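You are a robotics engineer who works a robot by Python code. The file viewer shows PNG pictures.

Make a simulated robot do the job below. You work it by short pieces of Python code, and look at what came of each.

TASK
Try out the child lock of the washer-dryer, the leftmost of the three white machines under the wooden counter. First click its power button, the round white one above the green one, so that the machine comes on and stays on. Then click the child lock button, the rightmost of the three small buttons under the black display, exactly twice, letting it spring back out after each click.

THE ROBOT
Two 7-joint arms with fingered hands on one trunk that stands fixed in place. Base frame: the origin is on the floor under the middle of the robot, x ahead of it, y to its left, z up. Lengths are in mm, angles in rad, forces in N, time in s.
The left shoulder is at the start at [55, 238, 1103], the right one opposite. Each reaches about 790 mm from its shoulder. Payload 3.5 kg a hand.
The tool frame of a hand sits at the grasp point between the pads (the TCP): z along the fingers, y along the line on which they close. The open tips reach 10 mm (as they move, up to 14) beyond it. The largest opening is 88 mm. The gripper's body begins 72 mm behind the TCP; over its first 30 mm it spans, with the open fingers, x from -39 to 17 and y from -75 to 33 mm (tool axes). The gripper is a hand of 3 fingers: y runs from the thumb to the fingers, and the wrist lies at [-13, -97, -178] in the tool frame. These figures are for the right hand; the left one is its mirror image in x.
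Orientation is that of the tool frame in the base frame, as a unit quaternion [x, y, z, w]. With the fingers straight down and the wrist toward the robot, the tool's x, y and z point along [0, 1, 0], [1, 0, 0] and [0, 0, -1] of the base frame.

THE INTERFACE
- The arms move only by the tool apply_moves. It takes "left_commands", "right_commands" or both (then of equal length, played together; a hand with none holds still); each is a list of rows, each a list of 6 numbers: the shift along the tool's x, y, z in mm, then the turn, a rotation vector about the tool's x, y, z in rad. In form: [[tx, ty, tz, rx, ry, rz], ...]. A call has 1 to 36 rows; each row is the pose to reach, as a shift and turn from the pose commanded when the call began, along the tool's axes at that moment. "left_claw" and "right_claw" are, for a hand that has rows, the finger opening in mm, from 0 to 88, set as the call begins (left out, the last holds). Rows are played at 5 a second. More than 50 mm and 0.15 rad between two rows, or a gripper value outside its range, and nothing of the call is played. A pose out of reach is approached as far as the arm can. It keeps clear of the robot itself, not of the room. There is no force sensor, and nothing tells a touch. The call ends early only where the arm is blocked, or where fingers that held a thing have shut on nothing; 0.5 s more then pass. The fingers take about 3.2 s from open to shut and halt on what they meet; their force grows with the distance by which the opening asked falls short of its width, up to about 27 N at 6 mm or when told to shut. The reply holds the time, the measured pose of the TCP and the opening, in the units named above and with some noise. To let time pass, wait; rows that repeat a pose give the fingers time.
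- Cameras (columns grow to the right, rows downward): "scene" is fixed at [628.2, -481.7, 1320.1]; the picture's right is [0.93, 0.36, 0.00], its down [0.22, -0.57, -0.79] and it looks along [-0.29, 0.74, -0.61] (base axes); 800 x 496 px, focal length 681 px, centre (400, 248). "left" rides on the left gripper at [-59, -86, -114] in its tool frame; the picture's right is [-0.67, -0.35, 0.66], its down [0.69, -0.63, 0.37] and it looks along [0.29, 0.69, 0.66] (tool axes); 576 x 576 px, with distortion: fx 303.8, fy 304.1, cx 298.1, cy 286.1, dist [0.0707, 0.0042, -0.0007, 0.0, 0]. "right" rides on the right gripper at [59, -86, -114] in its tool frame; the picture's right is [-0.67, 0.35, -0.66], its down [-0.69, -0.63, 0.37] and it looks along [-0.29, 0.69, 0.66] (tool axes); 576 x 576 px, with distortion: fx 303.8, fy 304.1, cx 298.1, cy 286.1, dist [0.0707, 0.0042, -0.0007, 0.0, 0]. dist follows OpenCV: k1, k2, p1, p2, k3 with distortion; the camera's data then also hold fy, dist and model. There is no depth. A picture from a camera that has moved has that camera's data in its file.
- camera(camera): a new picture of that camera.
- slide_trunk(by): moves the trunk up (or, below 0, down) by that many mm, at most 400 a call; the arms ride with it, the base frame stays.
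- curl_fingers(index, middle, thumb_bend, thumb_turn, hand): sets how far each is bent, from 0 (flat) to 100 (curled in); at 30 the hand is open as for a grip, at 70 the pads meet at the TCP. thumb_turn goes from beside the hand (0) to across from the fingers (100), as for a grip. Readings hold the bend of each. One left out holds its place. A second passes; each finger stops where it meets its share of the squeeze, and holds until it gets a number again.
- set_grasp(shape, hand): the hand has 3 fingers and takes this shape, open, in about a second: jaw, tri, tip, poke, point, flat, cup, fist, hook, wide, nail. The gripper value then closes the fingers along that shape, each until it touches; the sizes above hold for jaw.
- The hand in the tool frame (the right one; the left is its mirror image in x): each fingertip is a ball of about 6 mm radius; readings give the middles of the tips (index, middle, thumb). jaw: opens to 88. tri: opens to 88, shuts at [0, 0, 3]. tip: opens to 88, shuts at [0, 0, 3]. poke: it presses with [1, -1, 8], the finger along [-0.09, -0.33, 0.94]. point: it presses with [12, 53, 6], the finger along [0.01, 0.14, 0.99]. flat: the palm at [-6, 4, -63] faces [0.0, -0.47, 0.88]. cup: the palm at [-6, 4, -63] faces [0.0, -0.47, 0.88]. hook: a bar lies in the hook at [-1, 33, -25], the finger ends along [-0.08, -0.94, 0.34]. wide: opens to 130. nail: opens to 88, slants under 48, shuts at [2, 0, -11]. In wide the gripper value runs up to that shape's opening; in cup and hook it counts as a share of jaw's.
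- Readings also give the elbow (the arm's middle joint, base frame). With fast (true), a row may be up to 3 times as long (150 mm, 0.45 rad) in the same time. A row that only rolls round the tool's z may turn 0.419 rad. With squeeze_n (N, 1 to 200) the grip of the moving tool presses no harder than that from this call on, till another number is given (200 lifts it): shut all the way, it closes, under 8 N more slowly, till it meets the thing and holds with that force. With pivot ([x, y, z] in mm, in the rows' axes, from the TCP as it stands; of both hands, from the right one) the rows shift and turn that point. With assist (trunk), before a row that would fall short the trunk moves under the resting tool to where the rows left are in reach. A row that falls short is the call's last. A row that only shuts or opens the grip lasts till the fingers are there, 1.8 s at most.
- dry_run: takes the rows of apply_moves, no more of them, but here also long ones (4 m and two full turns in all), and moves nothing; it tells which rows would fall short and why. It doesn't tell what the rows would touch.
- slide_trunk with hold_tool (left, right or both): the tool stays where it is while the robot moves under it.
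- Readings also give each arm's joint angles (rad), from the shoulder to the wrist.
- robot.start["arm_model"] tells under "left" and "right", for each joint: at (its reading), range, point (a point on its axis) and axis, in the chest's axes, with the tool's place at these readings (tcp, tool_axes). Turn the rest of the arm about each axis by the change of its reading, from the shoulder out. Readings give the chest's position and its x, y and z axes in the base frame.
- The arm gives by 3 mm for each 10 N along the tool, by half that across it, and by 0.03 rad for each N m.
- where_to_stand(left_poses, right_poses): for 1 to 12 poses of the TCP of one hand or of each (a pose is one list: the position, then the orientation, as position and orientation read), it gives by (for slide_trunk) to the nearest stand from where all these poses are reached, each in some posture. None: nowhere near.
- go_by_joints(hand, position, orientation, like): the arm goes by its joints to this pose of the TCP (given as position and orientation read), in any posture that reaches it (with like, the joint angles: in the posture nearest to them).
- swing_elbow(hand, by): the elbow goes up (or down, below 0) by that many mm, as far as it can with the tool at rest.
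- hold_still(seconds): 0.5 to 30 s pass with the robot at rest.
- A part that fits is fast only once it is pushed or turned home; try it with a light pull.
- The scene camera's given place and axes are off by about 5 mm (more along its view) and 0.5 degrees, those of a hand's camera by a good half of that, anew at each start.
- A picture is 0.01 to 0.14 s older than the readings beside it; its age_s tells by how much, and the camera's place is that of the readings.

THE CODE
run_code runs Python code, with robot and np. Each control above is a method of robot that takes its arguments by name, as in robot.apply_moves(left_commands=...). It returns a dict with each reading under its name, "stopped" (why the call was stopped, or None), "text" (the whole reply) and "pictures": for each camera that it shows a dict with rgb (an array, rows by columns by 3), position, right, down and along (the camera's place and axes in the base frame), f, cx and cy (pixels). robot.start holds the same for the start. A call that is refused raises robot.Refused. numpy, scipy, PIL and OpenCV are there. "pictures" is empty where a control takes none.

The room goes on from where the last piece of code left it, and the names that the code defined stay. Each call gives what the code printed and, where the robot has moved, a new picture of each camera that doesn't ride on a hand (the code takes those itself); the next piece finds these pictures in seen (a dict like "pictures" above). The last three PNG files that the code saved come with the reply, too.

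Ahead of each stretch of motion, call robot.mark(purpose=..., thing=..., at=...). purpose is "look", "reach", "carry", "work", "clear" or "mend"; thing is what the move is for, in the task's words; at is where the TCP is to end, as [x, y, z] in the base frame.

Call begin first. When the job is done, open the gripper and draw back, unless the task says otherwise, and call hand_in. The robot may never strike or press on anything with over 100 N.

Request:
begin()

```text
The code runs in /workdir/runs/start0.
time: 0.0
left_position: [436.3, 135.6, 976.7]
left_orientation: [0.707, 0.707, -0.001, -0.001]
left_width: 87.8
left_shape: jaw
left_bend: [30.0, 30.0, 30.0, 97.0]
left_fingertips: [[-5.4, 49.3, 1.9], [9.0, 50.3, 1.9], [0.1, -49.4, 1.1]]
left_joint angles: [-0.85, 2.557, 1.278, 2.276, 1.63, -1.337, 2.044]
left_elbow: [254.7, 405.2, 1256.3]
right_position: [462.5, -149.7, 1032.7]
right_orientation: [0.707, 0.707, -0.001, -0.001]
right_width: 88.0
right_shape: jaw
right_bend: [30.0, 30.0, 30.0, 97.0]
right_fingertips: [[4.8, 48.6, 2.0], [-9.4, 49.7, 2.9], [0.3, -49.9, 1.6]]
right_joint angles: [1.824, 1.285, -1.182, 2.288, -2.405, 1.803, -2.258]
right_elbow: [292.8, -440.3, 1200.2]
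trunk travel left (down, up): [-180.0, 274.0]
chest position: [33.2, 0.3, 1100.2]
chest axes: [[0.9796, 0.0004, -0.2008], [-0.0004, 1.0, 0.0001], [0.2008, 0.0, 0.9796]]
at 0 s; pictures: scene
```

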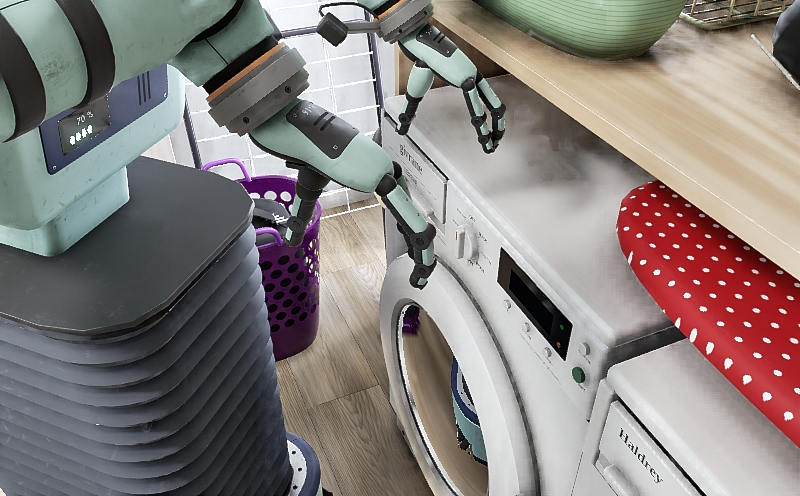

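```python
from PIL import Image
import cv2
print(robot.start.keys())
print(robot.start['arm_model'])
P={}
for c in ['scene','left','right']:
    r=robot.camera(camera=c)
    p=r['pictures'][c]; P[c]=p
    print(c,{k:v for k,v in p.items() if k!='rgb'})
im=Image.fromarray(P['scene']['rgb']).crop((440,200,660,420)).resize((1100,1100),Image.BICUBIC); im.save('s.png')
Image.fromarray(P['left']['rgb']).resize((1152,1152),Image.BICUBIC).save('l.png')
Image.fromarray(P['right']['rgb']).resize((1152,1152),Image.BICUBIC).save('r.png')
```

```text
dict_keys(['stopped', 'text', 'time', 'left_position', 'left_orientation', 'left_width', 'left_shape', 'left_bend', 'left_fingertips', 'left_joint angles', 'left_elbow', 'right_position', 'right_orientation', 'right_width', 'right_shape', 'right_bend', 'right_fingertips', 'right_joint angles', 'right_elbow', 'trunk travel left (down, up)', 'chest position', 'chest axes', 'pictures', 'arm_model'])
{'left': {'at': [-0.8491, 2.55673, 1.27793, 2.27661, 1.62979, -1.3371, 2.04361], 'range': [[-1.15192, 2.96706], [-0.40143, 2.56563], [-2.56563, 2.56563], [0.03491, 2.51327], [-2.86234, 2.86234], [-2.86234, 2.86234], [-3.00197, 3.00197]], 'point': [[36.2, 173.1, 0.6], [21.2, 238.5, 7.0], [64.0, 294.2, 64.0], [185.4, 404.9, 199.2], [233.7, 323.6, 183.0], [284.4, 148.3, 116.0], [325.7, 148.3, 79.7]], 'axis': [[0.0009, -0.9554, -0.2954], [0.663, 0.2218, -0.7151], [-0.4735, -0.6157, -0.6299], [0.4673, 0.4306, -0.7721], [-0.2611, 0.9016, 0.3448], [-0.8846, 0.394, -0.2496], [-0.7515, 0.0001, 0.6597]], 'slides': [False, False, False, False, False, False, False], 'tcp': [415.4, 135.6, -38.4], 'tool_axes': [[-0.0002, 1.0, -0.0004], [0.9792, 0.0003, 0.2031], [0.2031, -0.0004, -0.9792]]}, 'right': {'at': [1.82404, 1.28509, -1.18106, 2.28743, -2.40419, 1.80293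, -2.25933], 'range': [[-1.15192, 2.96706], [-0.40143, 2.56563], [-2.56563, 2.56563], [0.03491, 2.51327], [-2.86234, 2.86234], [-2.86234, 2.86234], [-3.00197, 3.00197]], 'point': [[36.2, -172.9, 0.7], [55.4, -232.9, 24.5], [103.6, -301.1, 58.9], [234.9, -441.4, 150.3], [271.6, -354.9, 169.7], [298.7, -162.6, 177.9], [340.0, -162.6, 141.6]], 'axis': [[-0.001, -0.9553, 0.2956], [0.2536, -0.2862, -0.924], [0.5338, -0.7552, 0.3804], [-0.5411, 0.0407, 0.84], [0.1394, 0.9894, 0.0419], [-0.0663, 0.5501, -0.8325], [0.7511, 0.0007, -0.6602]], 'slides': [False, False, False, False, False, False, False], 'tcp': [429.6, -149.8, 23.3], 'tool_axes': [[-0.0009, 1.0, 0.0], [0.9793, 0.0008, 0.2025], [0.2025, 0.0002, -0.9793]]}}
scene {'position': array([ 628.2, -481.7, 1320.1]), 'right': array([0.9313, 0.3641, 0.    ]), 'down': array([ 0.2232, -0.5708, -0.7902]), 'along': array([-0.2877,  0.7359, -0.6129]), 'f': 681.4, 'cx': 400.0, 'cy': 248.0, 'age_s': 0.121}
left {'position': array([ 350.8,   77.6, 1092. ]), 'right': array([-0.35  , -0.6694, -0.6553]), 'down': array([-0.6299,  0.6859, -0.3643]), 'along': array([ 0.6933,  0.2853, -0.6617]), 'f': 303.8, 'cx': 298.1, 'cy': 286.1, 'fy': 304.1, 'dist': array([ 0.0707,  0.0042, -0.0007,  0.    ,  0.    ]), 'model': 'radial', 'age_s': 0.127}
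right {'position': array([ 376.8,  -91.5, 1148.8]), 'right': array([ 0.3501, -0.6698,  0.6548]), 'down': array([-0.629 , -0.6862, -0.3655]), 'along': array([ 0.6941, -0.2839, -0.6615]), 'f': 303.8, 'cx': 298.1, 'cy': 286.1, 'fy': 304.1, 'dist': array([ 0.0707,  0.0042, -0.0007,  0.    ,  0.    ]), 'model': 'radial', 'age_s': 0.135}
at 0 s; pictures: s.png, l.png, r.png
```

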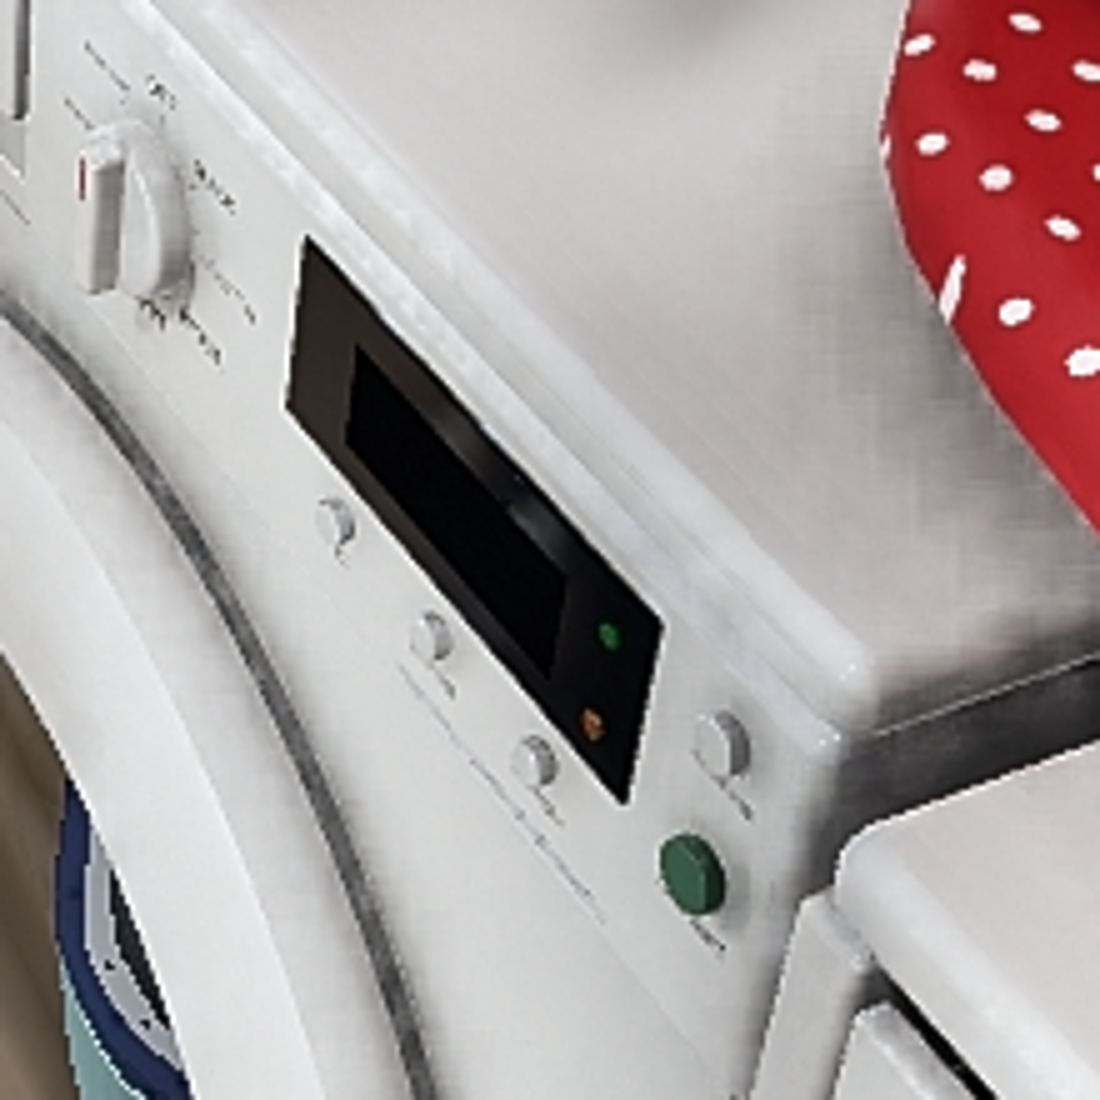

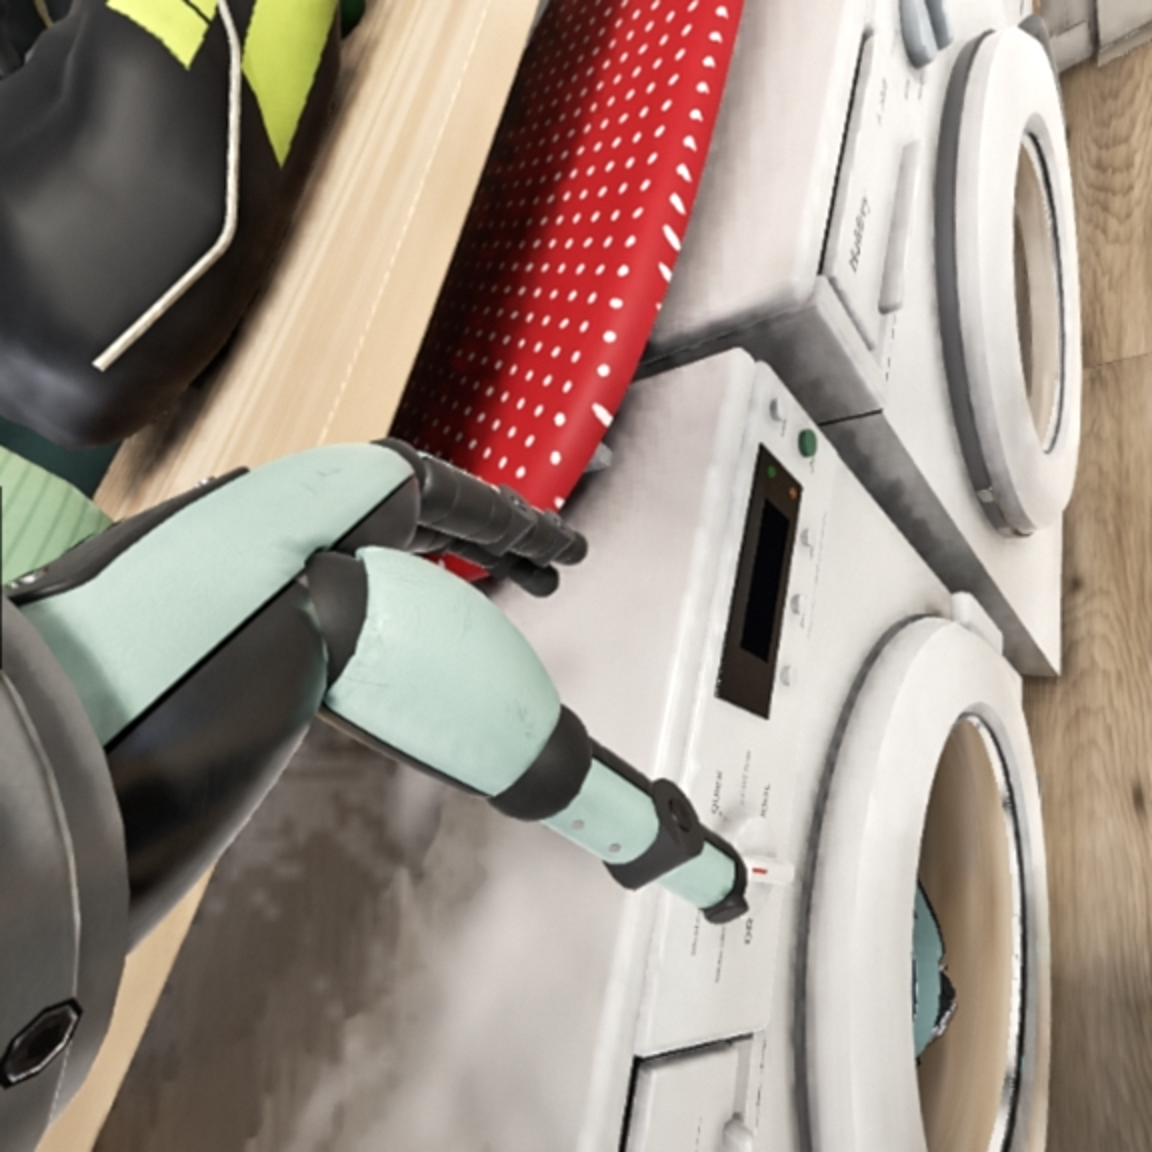

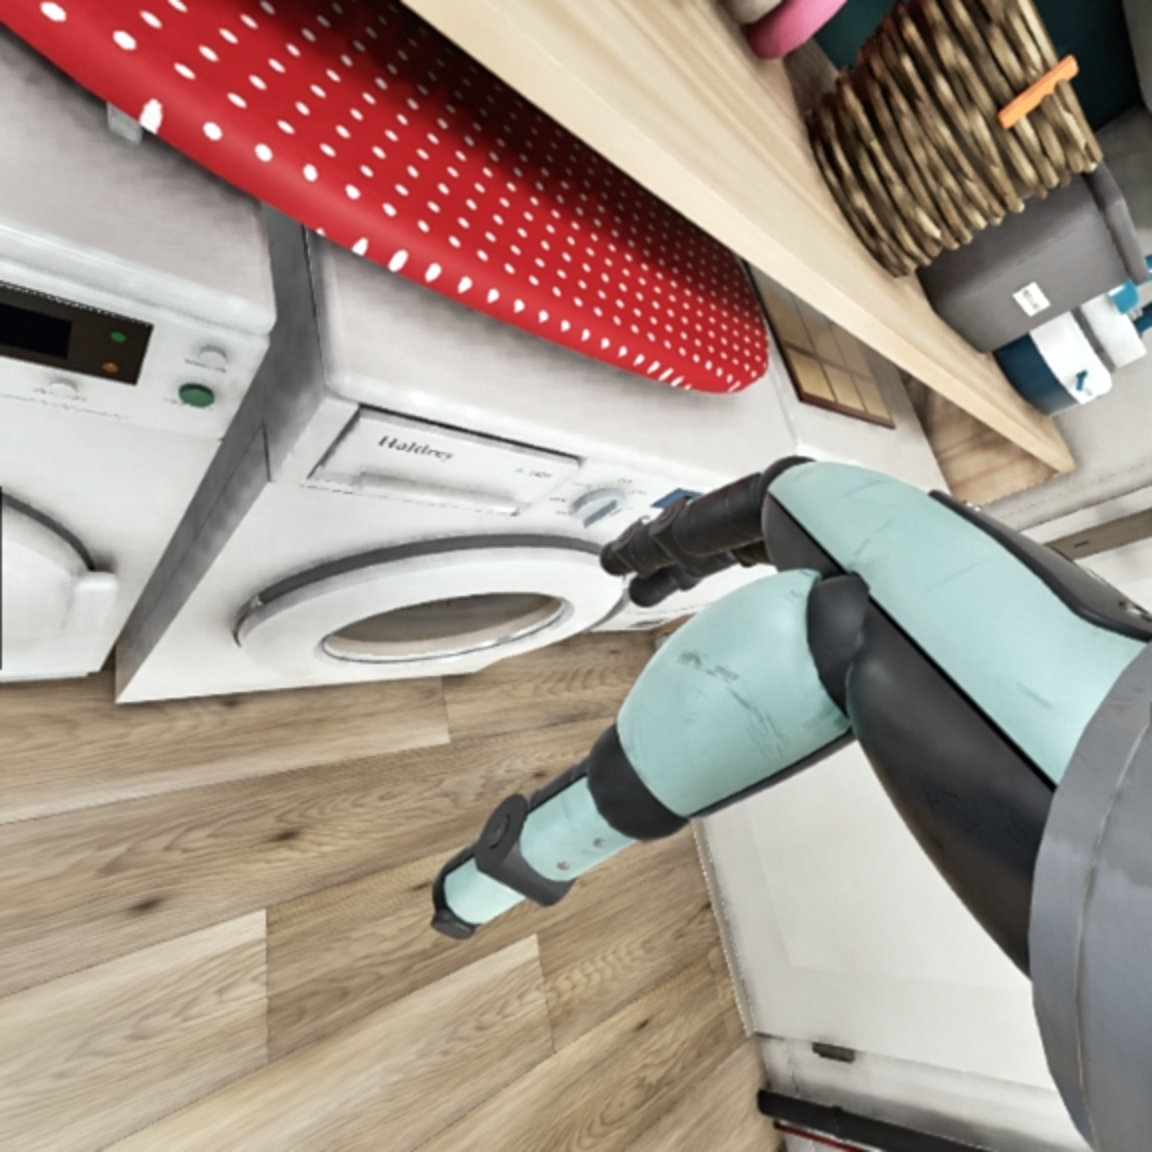

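```python
def zoom(p,box,s,name,marks=()):
    im=Image.fromarray(p['rgb']).crop(box).resize(((box[2]-box[0])*s,(box[3]-box[1])*s),Image.BICUBIC)
    a=np.array(im).copy()
    for (u,v) in marks:
        cv2.drawMarker(a,(int(round((u+0.5-box[0])*s)),int(round((v+0.5-box[1])*s))),(255,0,0),cv2.MARKER_CROSS,14,1)
    Image.fromarray(a).save(name)
zoom(P['scene'],(490,280,610,400),9,'s.png')
zoom(P['left'],(330,180,450,370),6,'l.png')
zoom(P['right'],(0,130,140,230),8,'r.png')
```

```text
at 0 s; pictures: s.png, l.png, r.png
```

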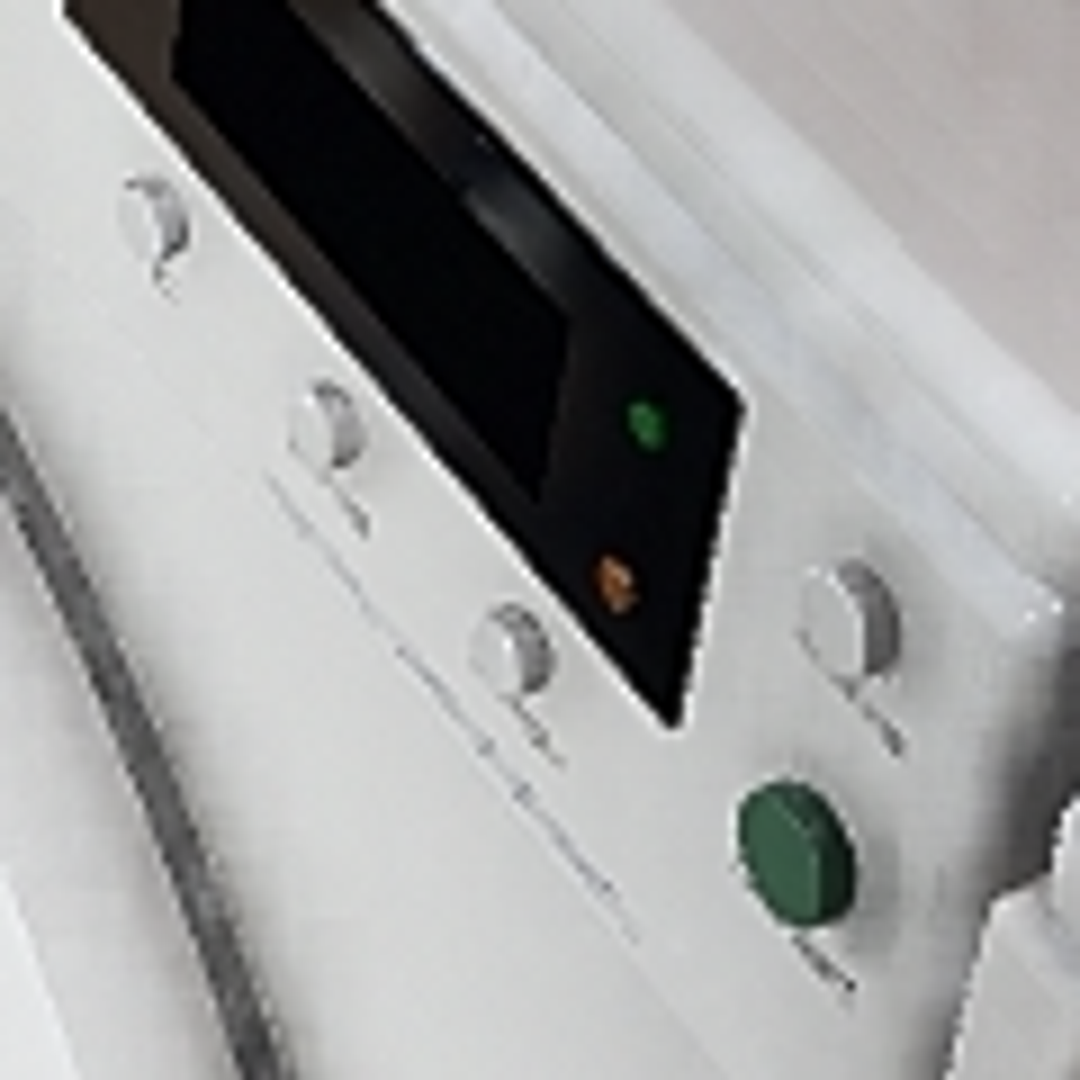

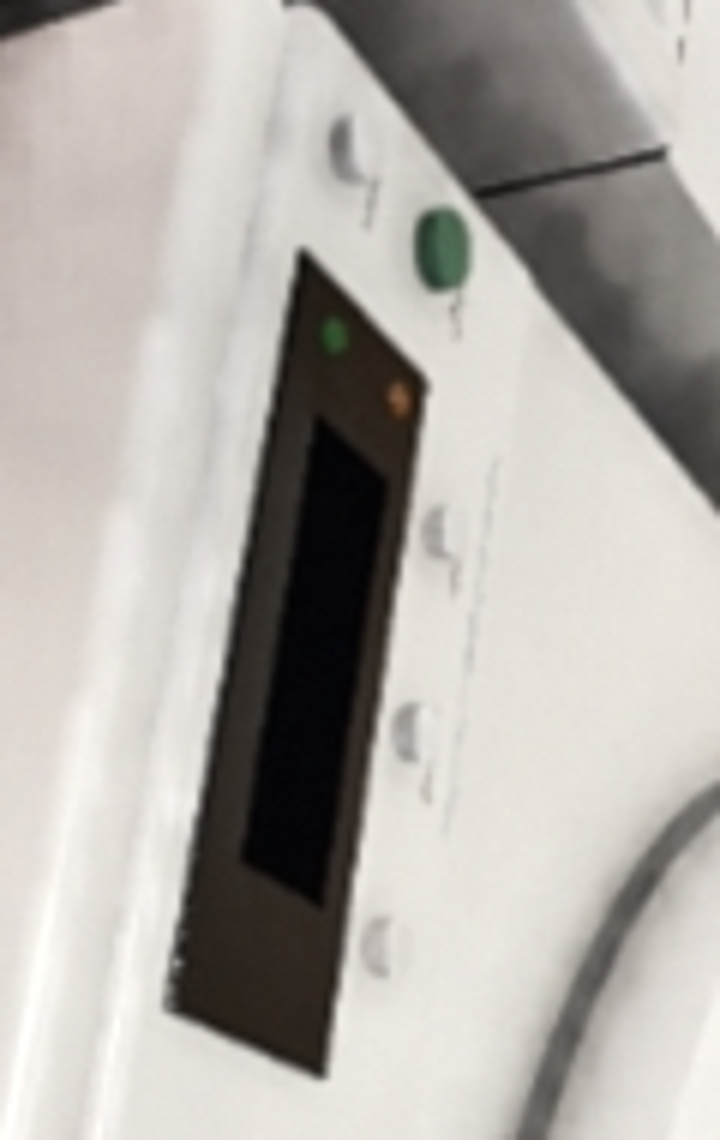

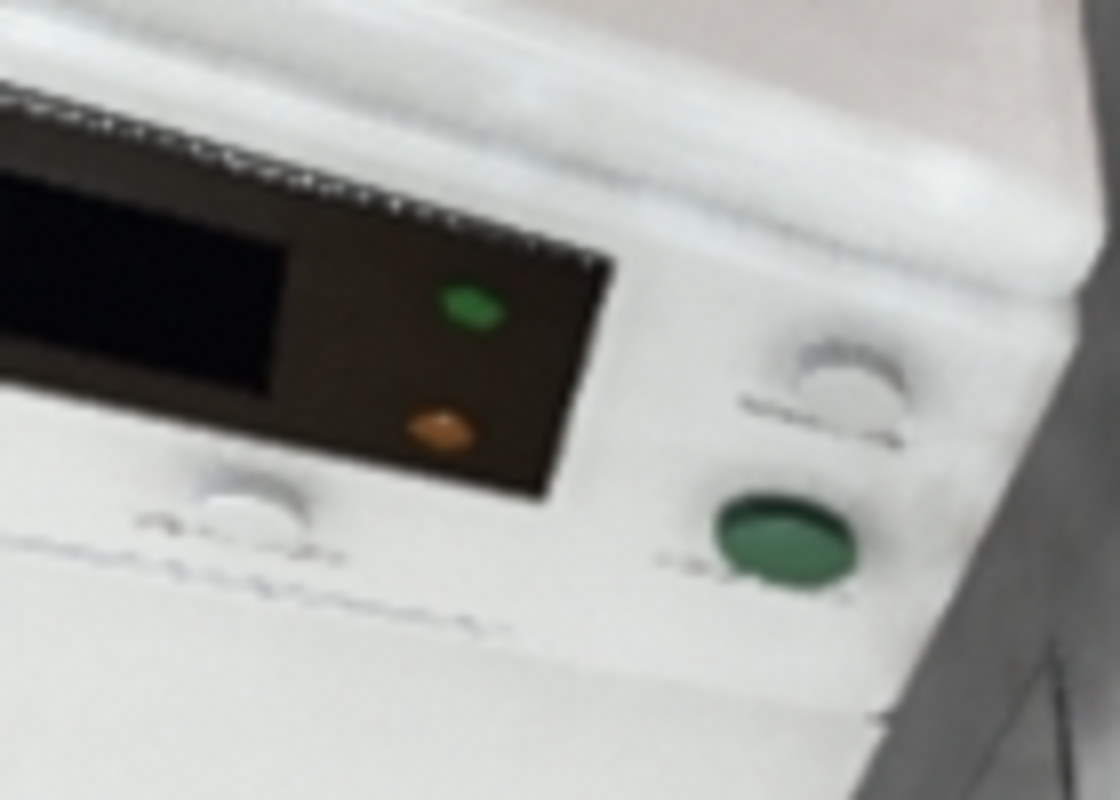

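```python
def ray(p,u,v):
    if 'dist' in p:
        K=np.array([[p['f'],0,p['cx']],[0,p['fy'],p['cy']],[0,0,1]])
        x,y=cv2.undistortPoints(np.array([[[u,v]]],float),K,np.array(p['dist'],float)).ravel()
    else:
        x,y=(u-p['cx'])/p['f'],(v-p['cy'])/p['f']
    d=x*np.array(p['right'])+y*np.array(p['down'])+np.array(p['along'])
    return np.array(p['position'],float),d/np.linalg.norm(d)
def proj(p,X):
    d=np.array(X,float)-p['position']; c=np.array([d@p['right'],d@p['down'],d@p['along']])
    if 'dist' in p:
        K=np.array([[p['f'],0,p['cx']],[0,p['fy'],p['cy']],[0,0,1]])
        return cv2.projectPoints(c[None],np.zeros(3),np.zeros(3),K,np.array(p['dist'],float))[0].ravel()
    return np.array([p['cx']+p['f']*c[0]/c[2],p['cy']+p['f']*c[1]/c[2]])
def tri(rs,w=None):
    A=np.zeros((3,3));b=np.zeros(3)
    for i,(o,d) in enumerate(rs):
        M=(np.eye(3)-np.outer(d,d))*(1 if w is None else w[i]);A+=M;b+=M@o
    X=np.linalg.solve(A,b)
    return X,[round(float(np.linalg.norm(np.cross(X-o,d))),1) for o,d in rs]
def S(x,y): return (490+x/9-.5,280+y/9-.5)
def S0(x,y): return (440+x/5-.5,200+y/5-.5)
def L(x,y): return (330+x/6-.5,180+y/6-.5)
def R(x,y): return (x/8-.5,130+y/8-.5)
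F={
'gled':dict(scene=S(647,424),left=L(334,335),right=R(472,307)),
'oled':dict(scene=S(615,584),left=L(399,398),right=R(441,430)),
'dTR':dict(scene=S(746,402),left=L(301,245),right=R(615,260)),
'dBR':dict(scene=S(677,732),left=L(430,385),right=R(547,502)),
'dTL':dict(scene=S0(306,234),left=L(165,1009)),
'dBL':dict(scene=S0(285,406),left=L(327,1081)),
'iTR':dict(scene=S(570,322),left=L(320,416),right=R(289,245)),
'iBR':dict(scene=S(540,503),left=L(388,484),right=R(268,398)),
'power':dict(scene=S(832,628),left=L(362,150),right=R(853,395)),
'green':dict(scene=S(779,860),left=L(453,249),right=R(787,551)),
'lock':dict(scene=S(497,657),left=L(449,533),right=R(254,520)),
'b2':dict(scene=S(312,430),left=L(420,733)),
'b1':dict(scene=S(141,222),left=L(390,947)),
}
X0={}
for k,f in F.items():
    X,e=tri([ray(P[c],*uv) for c,uv in f.items()]); X0[k]=X
    s=''
    if 'right' in f: s=tri([ray(P[c],*f[c]) for c in ['left','right']])
    print(k,X.round(1),e,s)
```

```text
gled [599.5  68.6 808.4] [1.5, 3.0, 2.2] (array([604.77938555,  70.14029294, 802.64505489]), [1.9, 1.9])
oled [599.3  68.5 781.2] [1.2, 2.7, 2.2] (array([604.22466058,  69.86666312, 775.05356436]), [1.9, 1.9])
dTR [610.1  61.4 822.2] [1.2, 2.7, 2.0] (array([615.05988308,  62.59160427, 817.14397541]), [1.7, 1.7])
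dBR [610.2  61.9 765.3] [1.1, 2.3, 2.6] (array([616.9481897 ,  63.36550161, 756.2278274 ]), [1.2, 1.2])
dTL [506.1 168.8 820. ] [2.3, 2.3] 
dBL [505.3 168.6 764.7] [1.5, 1.5] 
iTR [587.6  81.3 809.4] [1.4, 2.3, 2.0] (array([593.1219302 ,  83.16969921, 802.7716707 ]), [1.1, 1.1])
iBR [588.   81.6 778.1] [1.3, 2.8, 2.8] (array([594.45709855,  83.66013828, 769.18871858]), [1.7, 1.7])
power [626.   39.5 812.5] [2.1, 3.3, 2.4] (array([633.5517663 ,  40.8388464 , 805.16326597]), [1.7, 1.7])
green [625.6  39.1 773.1] [1.4, 2.7, 2.3] (array([632.04620265,  40.08764574, 765.6328807 ]), [1.5, 1.5])
lock [586.8  80.  752.1] [1.7, 3.4, 2.9] (array([594.05187325,  82.42606355, 741.74772081]), [2.0, 2.0])
b2 [555.4 113.7 752. ] [2.1, 2.1] 
b1 [524.2 145.7 751.2] [2.2, 2.2]
at 0 s; pictures: none, as the robot has not moved
```

```python
from scipy.spatial.transform import Rotation as Rot, Slerp
t=(X0['dTR']+X0['dBR']-X0['dTL']-X0['dBL']); t[2]=0; t/=np.linalg.norm(t)
n=np.array([-t[1],t[0],0]); up=np.array([0,0,1.])
print(t,n,np.degrees(np.arctan2(n[1],n[0])))
def loc(X): d=X-X0['power']; return np.array([d@t,d@n,d[2]]).round(1)
for k in X0: print(k,loc(X0[k]))
for k,f in {'m2 drawer TL':dict(scene=(612,399),left=(411,137),right=(180,203)),
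            'm2 corner':dict(scene=(609,374),left=(405,150),right=(165,192)),
            'hinge':dict(left=(481,299),right=(49,290))}.items():
    X,e=tri([ray(P[c],*uv) for c,uv in f.items()]); print(k,X.round(1),e,loc(X))
def orient(pitch,yaw=0,roll=0):
    # tool z along n, pitched down by pitch, yawed about up, rolled about z
    z=Rot.from_rotvec(up*np.radians(yaw)).apply(n); x=np.cross(up,z)
    M=np.column_stack([x,up,z])
    return Rot.from_matrix(M)*Rot.from_rotvec([np.radians(pitch),0,0])*Rot.from_rotvec([0,0,np.radians(roll)])
st=robot.start
p0=np.array(st['right_position']);R0=Rot.from_quat(st['right_orientation'])
def row(pc,Rc,p,Rr): return list(Rc.inv().apply(p-pc))+list((Rc.inv()*Rr).as_rotvec())
for pitch,yaw,roll in [(0,0,0),(10,0,0),(20,0,0),(30,0,0),(10,0,-30),(10,0,30),(10,0,-60),(10,0,-90)]:
    Rr=orient(pitch,yaw,roll)
    rows=[row(p0,R0,X,Rr) for X in [X0['power']-80*n,X0['power'],X0['power']-30*n,X0['lock']-30*n,X0['lock']]]
    r=robot.dry_run(right_commands=rows)
    print((pitch,yaw,roll),Rr.apply([-0.09,-0.33,0.94]).round(2),r['text'])
```

```text
[ 0.69843507 -0.71567343  0.        ] [0.71567343 0.69843507 0.        ] 44.30158393346028
gled [-39.4   1.4  -4.1]
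oled [-39.4   1.1 -31.3]
dTR [-26.8   3.9   9.7]
dBR [-27.1   4.3 -47.2]
dTL [-176.3    4.4    7.6]
dBL [-176.7    3.7  -47.7]
iTR [-56.8   1.7  -3.1]
iBR [-56.7   2.1 -34.4]
power [0. 0. 0.]
green [ -0.   -0.6 -39.3]
lock [-56.4   0.2 -60.4]
b2 [-102.4    1.2  -60.5]
b1 [-147.2    1.3  -61.3]
m2 drawer TL [662.9 -28.3 828.5] [3.1, 3.6, 1.7] [ 74.3 -20.9  16. ]
m2 corner [652.9  -9.9 835.1] [1.7, 1.8, 1.9] [ 54.1 -15.3  22.6]
hinge [599.4  34.1 515.8] [1.8, 1.8] [ -14.7  -22.9 -296.7]
(0, 0, 0) [ 0.74  0.59 -0.33] right hand would fall short: row 1, 2, 3, 4, 5 (row 1: joint 5 at its end (1 is at the shoulder); short by 221.0 mm and 1.361 rad; the last pose is in reach with the trunk moved by -100.0 mm; with assist the robot looks for a place from which the rows are in reach)
right fingertips at the last pose, as now bent (base frame): [[584.0, 85.0, 805.0], [594.0, 76.0, 806.0], [587.0, 81.0, 706.0]]
(10, 0, 0) [ 0.68  0.54 -0.49] right hand would fall short: row 1, 2, 3, 4, 5 (row 1: joint 5 at its end (1 is at the shoulder); short by 215.0 mm and 1.204 rad; another posture of the arm reaches the last pose; with assist the robot looks for a place from which the rows are in reach)
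right fingertips at the last pose, as now bent (base frame): [[590.0, 91.0, 803.0], [600.0, 82.0, 804.0], [580.0, 75.0, 706.0]]
(20, 0, 0) [ 0.61  0.47 -0.63] right hand would fall short: row 1, 2, 3, 4, 5 (row 1: joint 5 at its end (1 is at the shoulder); short by 205.0 mm and 1.047 rad; another posture of the arm reaches the last pose; with assist the robot looks for a place from which the rows are in reach)
right fingertips at the last pose, as now bent (base frame): [[596.0, 97.0, 801.0], [606.0, 87.0, 802.0], [574.0, 69.0, 708.0]]
(30, 0, 0) [ 0.53  0.39 -0.76] right hand would fall short: row 1, 2, 3, 4, 5 (row 1: joint 5 at its end (1 is at the shoulder); short by 196.0 mm and 0.908 rad; another posture of the arm reaches the last pose; with assist the robot looks for a place from which the rows are in reach)
right fingertips at the last pose, as now bent (base frame): [[601.0, 102.0, 797.0], [612.0, 93.0, 797.0], [569.0, 63.0, 712.0]]
(10, 0, -30) [ 0.8   0.44 -0.4 ] right hand would fall short: row 1, 2, 3, 4, 5 (row 1: joint 5 at its end (1 is at the shoulder); short by 216.0 mm and 1.431 rad; another posture of the arm reaches the last pose; with assist the robot looks for a place from which the rows are in reach)
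right fingertips at the last pose, as now bent (base frame): [[572.0, 107.0, 794.0], [582.0, 100.0, 802.0], [599.0, 57.0, 713.0]]
(10, 0, 30) [ 0.56  0.67 -0.49] right hand would fall short: row 1, 2, 3, 4, 5 (row 1: joint 5 at its end (1 is at the shoulder); short by 209.0 mm and 1.065 rad; another posture of the arm reaches the last pose; with assist the robot looks for a place from which the rows are in reach)
right fingertips at the last pose, as now bent (base frame): [[607.0, 72.0, 799.0], [616.0, 63.0, 793.0], [564.0, 93.0, 713.0]]
(10, 0, -60) [ 0.88  0.4  -0.25] right hand would fall short: row 1, 2, 3, 4, 5 (row 1: joint 5 at its end (1 is at the shoulder); short by 217.0 mm and 1.693 rad; another posture of the arm reaches the last pose; with assist the robot looks for a place from which the rows are in reach)
right fingertips at the last pose, as now bent (base frame): [[558.0, 116.0, 775.0], [565.0, 114.0, 787.0], [614.0, 47.0, 731.0]]
(10, 0, -90) [ 0.9   0.42 -0.07] right hand would fall short: row 1, 2, 3, 4, 5 (row 1: joint 5 at its end (1 is at the shoulder); short by 217.0 mm and 1.972 rad; another posture of the arm reaches the last pose; with assist the robot looks for a place from which the rows are in reach)
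right fingertips at the last pose, as now bent (base frame): [[552.0, 116.0, 750.0], [554.0, 119.0, 764.0], [621.0, 45.0, 755.0]]
at 0 s; pictures: scene
```

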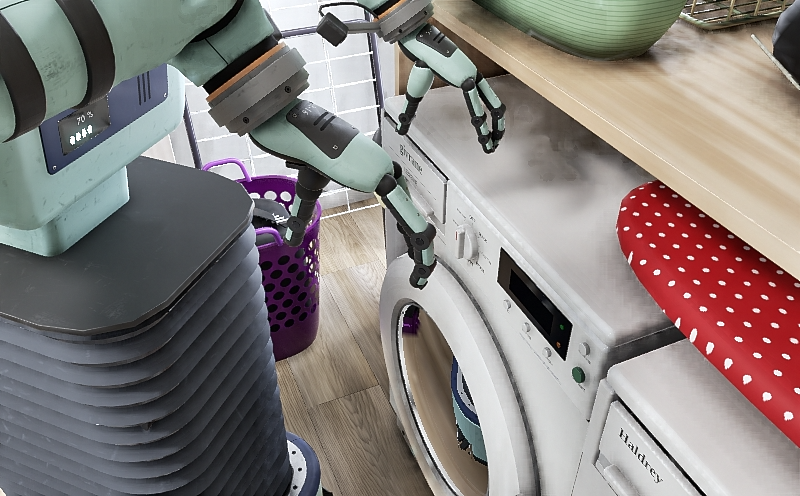

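```python
from scipy.optimize import least_squares
AM=st['arm_model']
Cp=np.array(st['chest position']);CA=np.array(st['chest axes']).T
def fk(h,q,Cp=Cp,CA=CA,pts=False):
    m=AM[h];Rm=np.eye(3);T=np.zeros(3);pp=[]
    for i in range(7):
        a=np.array(m['axis'][i]);a/=np.linalg.norm(a);pt=np.array(m['point'][i])
        pp.append(CA@(Rm@pt+T)+Cp)
        Ri=Rot.from_rotvec(a*(q[i]-m['at'][i])).as_matrix()
        T=Rm@(pt-Ri@pt)+T;Rm=Rm@Ri
    p=CA@(Rm@np.array(m['tcp'])+T)+Cp;M=CA@Rm@np.array(m['tool_axes']).T
    return (p,M,np.array(pp)) if pts else (p,M)
for h in ['left','right']:
    p,M,pp=fk(h,st[h+'_joint angles'],pts=True);print(p,M.round(2),pp.round(0))
def ik(h,p,Rr,q0,dz=0,reg=1.0):
    rg=np.array(AM[h]['range'])
    def f(q):
        a,M=fk(h,q,Cp+[0,0,dz]);return np.r_[a-p,300*(Rot.from_matrix(M)*Rr.inv()).as_rotvec(),reg*(q-q0)]
    s=least_squares(f,np.clip(q0,rg[:,0]+.051,rg[:,1]-.051),bounds=(rg[:,0]+.05,rg[:,1]-.05),max_nfev=60)
    return s.x,np.linalg.norm(s.fun[:6])
for h in ['right','left']:
  q0=np.array(st[h+'_joint angles']);print(h,q0)
  for o in [(10,0,0),(30,0,0),(45,0,0),(10,0,45),(10,0,90),(10,20,90),(0,15,135),(30,0,60),(20,-20,0),(10,-20,-45),(10,-20,-90),(0,-15,-135)]:
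    q,e=ik(h,X0['power'],orient(*o),q0);q2,e2=ik(h,X0['lock'],orient(*o),q)
    print(o,q.round(2),round(e,1),q2.round(2),round(e2,1),fk(h,q,pts=True)[2][[3,5]].round(0).tolist())
```

```text
[432.42047474 136.09329205 978.93254651] [[-0.  1.  0.]
 [ 1.  0. -0.]
 [-0.  0. -1.]] [[  69.  173. 1094.]
 [  55.  239. 1103.]
 [ 109.  295. 1150.]
 [ 255.  405. 1258.]
 [ 299.  324. 1232.]
 [ 335.  149. 1157.]
 [ 368.  149. 1113.]]
[ 458.72133165 -149.37287062 1036.43313496] [[-0.  1.  0.]
 [ 1.  0.  0.]
 [ 0.  0. -1.]] [[  69. -173. 1094.]
 [  92. -233. 1113.]
 [ 147. -301. 1137.]
 [ 294. -441. 1200.]
 [ 333. -354. 1212.]
 [ 362. -162. 1214.]
 [ 395. -162. 1170.]]
right [ 1.824  1.285 -1.182  2.288 -2.405  1.803 -2.258]
(10, 0, 0) [ 0.85  0.22 -0.81  0.87 -2.38 -0.96 -2.74] 0.0 [ 0.84  0.02 -0.82  0.54 -2.37 -1.22 -2.68] 0.0 [[280.0, -249.0, 866.0], [497.0, -104.0, 748.0]]
(30, 0, 0) [ 0.78  0.33 -0.71  1.26 -2.69 -0.23 -2.87] 0.0 [ 0.69  0.17 -0.72  1.12 -2.71 -0.36 -2.94] 0.0 [[268.0, -288.0, 861.0], [490.0, -111.0, 818.0]]
(45, 0, 0) [ 0.86  0.41 -0.77  1.39 -2.81  0.2  -2.83] 0.0 [ 0.75  0.25 -0.76  1.27 -2.81  0.08 -2.95] 8.8 [[289.0, -304.0, 884.0], [496.0, -105.0, 870.0]]
(10, 0, 45) [ 0.6  -0.04 -0.41  1.12 -2.33 -0.52 -2.78] 0.0 [ 0.6  -0.14 -0.48  0.85 -2.35 -0.81 -2.62] 0.0 [[209.0, -196.0, 824.0], [449.0, -50.0, 767.0]]
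(10, 0, 90) [ 0.51 -0.35  0.05  1.26 -2.81  0.03 -2.35] 50.3 [ 0.46 -0.35 -0.25  1.07 -1.83 -0.47 -2.95] 14.0 [[170.0, -124.0, 830.0], [447.0, -54.0, 795.0]]
(10, 20, 90) [ 0.54 -0.17 -0.12  1.37 -2.81  0.37 -2.31] 0.0 [ 0.46 -0.22 -0.23  1.22 -2.75  0.11 -2.28] 0.0 [[189.0, -168.0, 821.0], [462.0, -78.0, 831.0]]
(0, 15, 135) [ 0.66  0.07 -0.31  1.35 -2.81  0.67 -1.33] 37.2 [ 0.48 -0.35  0.01  1.25 -2.81  0.54 -1.9 ] 29.3 [[233.0, -229.0, 834.0], [490.0, -100.0, 852.0]]
(30, 0, 60) [ 0.52 -0.35  0.03  1.3  -2.81  0.1  -2.95] 41.6 [ 0.42 -0.35 -0.1   1.19 -2.73 -0.08 -2.95] 36.9 [[172.0, -123.0, 831.0], [450.0, -51.0, 812.0]]
(20, -20, 0) [ 0.65 -0.01 -0.37  1.01 -2.81 -0.61 -2.95] 39.6 [ 0.67 -0.19 -0.29  0.66 -2.81 -0.94 -2.95] 34.9 [[227.0, -204.0, 832.0], [472.0, -75.0, 757.0]]
(10, -20, -45) [ 1.14 -0.01 -0.54  0.08 -2.81 -1.38 -2.95] 58.3 [ 1.05 -0.07 -0.57  0.08 -2.81 -1.43 -2.95] 62.0 [[326.0, -162.0, 929.0], [542.0, -115.0, 745.0]]
(10, -20, -90) [ 1.38  0.1  -1.33  0.08 -2.81 -1.19 -2.95] 100.4 [ 1.33  0.   -1.42  0.08 -2.81 -1.09 -2.95] 118.2 [[357.0, -166.0, 978.0], [615.0, -133.0, 857.0]]
(0, -15, -135) [ 2.05  0.08 -2.48  0.99 -2.81 -0.11 -2.95] 154.9 [ 1.99 -0.11 -2.52  0.99 -2.81  0.12 -2.95] 153.5 [[371.0, -119.0, 1147.0], [551.0, 21.0, 972.0]]
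left [-0.85   2.557  1.278  2.276  1.63  -1.337  2.044]
(10, 0, 0) [-1.1   2.52  0.96  2.27  0.53 -1.95  2.8 ] 365.2 [-1.1   2.52  0.84  2.3   0.56 -2.01  2.94] 367.5 [[263.0, 432.0, 1207.0], [343.0, 224.0, 1025.0]]
(30, 0, 0) [-1.1   2.52  1.05  2.24  0.77 -1.76  2.8 ] 331.9 [-1.1   2.52  0.92  2.28  0.75 -1.78  2.92] 328.8 [[263.0, 430.0, 1209.0], [353.0, 212.0, 1045.0]]
(45, 0, 0) [-1.1   2.52  1.11  2.21  0.92 -1.6   2.75] 307.2 [-1.1   2.52  0.98  2.25  0.88 -1.61  2.87] 300.3 [[264.0, 429.0, 1210.0], [364.0, 208.0, 1058.0]]
(10, 0, 45) [-1.1   2.52  0.95  2.24  0.21 -1.5   1.95] 306.0 [-1.1   2.52  0.81  2.28  0.18 -1.57  2.07] 309.0 [[263.0, 432.0, 1207.0], [349.0, 230.0, 1022.0]]
(10, 0, 90) [-1.1   2.52  1.01  2.2   0.28 -1.09  1.11] 260.3 [-1.1   2.52  0.86  2.24  0.19 -1.14  1.25] 259.3 [[263.0, 431.0, 1208.0], [363.0, 224.0, 1036.0]]
(10, 20, 90) [-1.1   2.52  1.08  2.22  0.61 -1.32  1.18] 301.6 [-1.1   2.52  0.94  2.26  0.55 -1.35  1.3 ] 296.8 [[263.0, 430.0, 1210.0], [361.0, 211.0, 1050.0]]
(0, 15, 135) [-1.1   2.52  1.13  2.19  0.87 -1.18  0.27] 298.2 [-1.1   2.52  0.99  2.23  0.79 -1.18  0.39] 289.8 [[264.0, 429.0, 1211.0], [370.0, 207.0, 1063.0]]
(30, 0, 60) [-1.1   2.52  1.03  2.19  0.39 -1.18  1.74] 258.4 [-1.1   2.52  0.88  2.24  0.3  -1.23  1.86] 256.0 [[263.0, 431.0, 1209.0], [365.0, 221.0, 1040.0]]
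(20, -20, 0) [-1.1   2.52  0.94  2.24  0.32 -1.61  2.75] 305.3 [-1.1   2.52  0.8   2.28  0.29 -1.67  2.87] 308.7 [[263.0, 432.0, 1207.0], [349.0, 231.0, 1021.0]]
(10, -20, -45) [-1.1   2.52  1.17  2.11  0.74 -1.58  2.95] 384.6 [-1.1   2.52  1.08  2.11  0.76 -1.54  2.95] 395.7 [[264.0, 428.0, 1212.0], [392.0, 209.0, 1077.0]]
(10, -20, -90) [-1.1   2.52  1.2   1.71  1.4  -1.04  2.95] 444.8 [-1.1   2.52  1.06  1.7   1.46 -0.93  2.95] 448.5 [[264.0, 428.0, 1213.0], [481.0, 265.0, 1119.0]]
(0, -15, -135) [-1.1   2.52  0.75  1.68  2.23 -0.07  2.95] 450.7 [-1.1   2.52  0.72  2.39  2.81  1.63  1.28] 351.7 [[261.0, 436.0, 1203.0], [462.0, 355.0, 1013.0]]
at 0 s; pictures: none, as the robot has not moved
```

```python
q0=np.array(st['right_joint angles']);rg=np.array(AM['right']['range'])
def jac(q):
    p,M=fk('right',q);J=[]
    for i in range(7):
        d=q.copy();d[i]+=1e-4;a,N=fk('right',d);J.append(np.r_[(a-p)/300,Rot.from_matrix(N@M.T).as_rotvec()]/1e-4)
    return np.array(J).T
for q6 in np.arange(-2,2.1,.4):
    q=q0.copy();q[5]=q6;print(round(q6,1),round(np.linalg.det(jac(q)[3:,4:]),2),end=' | ')
print()
rng=np.random.default_rng(0)
for o in [(10,0,0),(10,15,0),(10,15,20),(5,20,40),(15,10,0),(0,25,70),(20,15,0)]:
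    out=[]
    for seed in [[.8,.3,-.8,1.1,-2.2,-.8,-2.4],[.8,.4,-.8,1.1,0,1,0],[.8,.4,-.8,1.1,1.5,1,2],[.8,.6,-1.2,1.1,-1.5,-.8,-2.2]]:
        q,e=ik('right',X0['power'],orient(*o),np.array(seed,float));q2,e2=ik('right',X0['lock'],orient(*o),q)
        print(o,q.round(2),round(e,1),q2.round(2),round(e2,1),np.linalg.svd(jac(q2))[1][-1].round(3))
    print('   finger',(np.array([t,n,up])@orient(*o).apply([-0.09,-0.33,0.94])).round(2))
```

```text
-2.0 0.68 | -1.6 0.75 | -1.2 0.7 | -0.8 0.54 | -0.4 0.29 | -0.0 0.0 | 0.4 -0.29 | 0.8 -0.54 | 1.2 -0.7 | 1.6 -0.75 | 2.0 -0.68 | 
(10, 0, 0) [ 0.85  0.23 -0.83  0.87 -2.36 -0.96 -2.74] 0.0 [ 0.84  0.02 -0.84  0.54 -2.35 -1.22 -2.69] 0.0 0.105
(10, 0, 0) [ 0.82  0.19 -0.71  0.87  0.11  0.94 -0.03] 0.0 [ 0.83  0.   -0.76  0.54  0.03  1.21 -0.19] 0.0 0.109
(10, 0, 0) [ 0.87  0.25 -0.89  0.87  0.36  0.99 -0.16] 0.0 [ 0.87  0.04 -0.95  0.54  0.26  1.24 -0.26] 0.0 0.111
(10, 0, 0) [ 1.01  0.33 -1.25  0.88 -1.77 -1.14 -2.87] 0.0 [ 0.95  0.08 -1.27  0.55 -1.8  -1.33 -2.77] 0.0 0.106
   finger [ 0.09  0.87 -0.49]
(10, 15, 0) [ 1.02  0.2  -0.97  0.53 -2.39 -1.29 -2.26] 0.0 [ 1.03 -0.02 -1.14  0.19 -2.14 -1.52 -2.26] 9.0 0.0
(10, 15, 0) [ 1.01  0.19 -0.89  0.53 -0.05  1.29  0.19] 0.0 [ 1.03 -0.02 -1.11  0.2   0.08  1.52 -0.  ] 9.0 0.0
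(10, 15, 0) [ 1.09  0.24 -1.24  0.53  0.33  1.35  0.07] 0.0 [ 1.05 -0.01 -1.37  0.2   0.34  1.54 -0.03] 9.0 0.0
(10, 15, 0) [ 1.13  0.25 -1.4   0.54 -1.87 -1.38 -2.34] 0.0 [ 1.06 -0.01 -1.46  0.2  -1.8  -1.55 -2.27] 8.9 0.0
   finger [-0.14  0.86 -0.49]
(10, 15, 20) [ 0.91  0.25 -0.91  0.81 -2.3  -0.98 -2.31] 0.0 [ 0.9   0.03 -0.92  0.46 -2.29 -1.24 -2.24] 0.0 0.08
(10, 15, 20) [ 0.88  0.23 -0.81  0.81  0.2   0.96  0.37] 0.0 [ 0.89  0.02 -0.87  0.46  0.11  1.23  0.23] 0.0 0.084
(10, 15, 20) [ 0.95  0.28 -1.03  0.81  0.46  1.02  0.25] 0.0 [ 0.94  0.05 -1.09  0.46  0.36  1.27  0.17] 0.0 0.086
(10, 15, 20) [ 1.05  0.33 -1.3   0.81 -1.77 -1.14 -2.41] 0.0 [ 0.99  0.07 -1.32  0.46 -1.8  -1.32 -2.3 ] 0.0 0.082
   finger [-0.25  0.83 -0.5 ]
(5, 20, 40) [ 0.87  0.24 -0.88  0.85 -2.2  -0.9  -2.12] 0.0 [ 0.87  0.02 -0.9   0.5  -2.21 -1.16 -2.02] 0.0 0.092
(5, 20, 40) [ 0.85  0.21 -0.8   0.84  0.36  0.88  0.6 ] 0.0 [ 0.87  0.01 -0.87  0.5   0.26  1.16  0.5 ] 0.0 0.097
(5, 20, 40) [ 0.92  0.27 -1.    0.85  0.61  0.95  0.48] 0.0 [ 0.91  0.04 -1.08  0.5   0.5   1.2   0.43] 0.0 0.098
(5, 20, 40) [ 1.01  0.32 -1.26  0.85 -1.69 -1.07 -2.21] 0.0 [ 0.96  0.06 -1.29  0.5  -1.73 -1.26 -2.07] 0.0 0.094
   finger [-0.45  0.81 -0.39]
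(15, 10, 0) [ 0.94  0.31 -0.96  0.85 -2.41 -0.96 -2.51] 0.0 [ 0.9   0.12 -0.97  0.59 -2.4  -1.14 -2.52] 0.0 0.119
(15, 10, 0) [ 0.91  0.28 -0.85  0.84  0.07  0.93  0.2 ] 0.0 [ 0.88  0.1  -0.88  0.59  0.01  1.13  0.04] 0.0 0.124
(15, 10, 0) [ 0.97  0.33 -1.04  0.85  0.32  0.98  0.08] 0.0 [ 0.93  0.14 -1.08  0.59  0.24  1.16 -0.05] 0.0 0.125
(15, 10, 0) [ 1.09  0.38 -1.36  0.85 -1.87 -1.1  -2.64] 0.0 [ 1.02  0.17 -1.38  0.6  -1.88 -1.24 -2.61] 0.0 0.12
   finger [-0.05  0.83 -0.56]
(0, 25, 70) [ 0.81  0.28 -0.84  1.06 -2.02 -0.56 -2.04] 0.0 [ 0.78  0.12 -0.91  0.83 -2.06 -0.77 -1.94] 0.0 0.17
(0, 25, 70) [ 0.79  0.26 -0.79  1.06  0.75  0.53  0.87] 0.0 [ 0.77  0.11 -0.88  0.83  0.63  0.75  0.82] 0.0 0.185
(0, 25, 70) [ 0.83  0.3  -0.9   1.06  0.92  0.6   0.77] 0.0 [ 0.81  0.14 -1.    0.83  0.79  0.81  0.75] 0.0 0.182
(0, 25, 70) [ 0.96  0.38 -1.19  1.07 -1.51 -0.79 -2.11] 0.0 [ 0.91  0.19 -1.25  0.84 -1.58 -0.94 -2.01] 0.0 0.173
   finger [-0.65  0.73 -0.2 ]
(20, 15, 0) [ 1.01  0.38 -1.05  0.87 -2.45 -0.91 -2.4 ] 0.0 [ 0.94  0.19 -1.05  0.68 -2.45 -1.03 -2.46] 0.0 0.142
(20, 15, 0) [ 0.97  0.35 -0.94  0.87  0.06  0.88  0.34] 0.0 [ 0.91  0.17 -0.95  0.67  0.01  1.02  0.18] 0.0 0.147
(20, 15, 0) [ 1.03  0.39 -1.11  0.87  0.29  0.92  0.22] 0.0 [ 0.96  0.21 -1.14  0.68  0.24  1.05  0.09] 0.0 0.148
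(20, 15, 0) [ 1.16  0.43 -1.43  0.87 -1.93 -1.04 -2.55] 0.0 [ 1.06  0.24 -1.44  0.68 -1.93 -1.14 -2.57] 0.0 0.141
   finger [-0.11  0.77 -0.63]
at 0 s; pictures: none, as the robot has not moved
```

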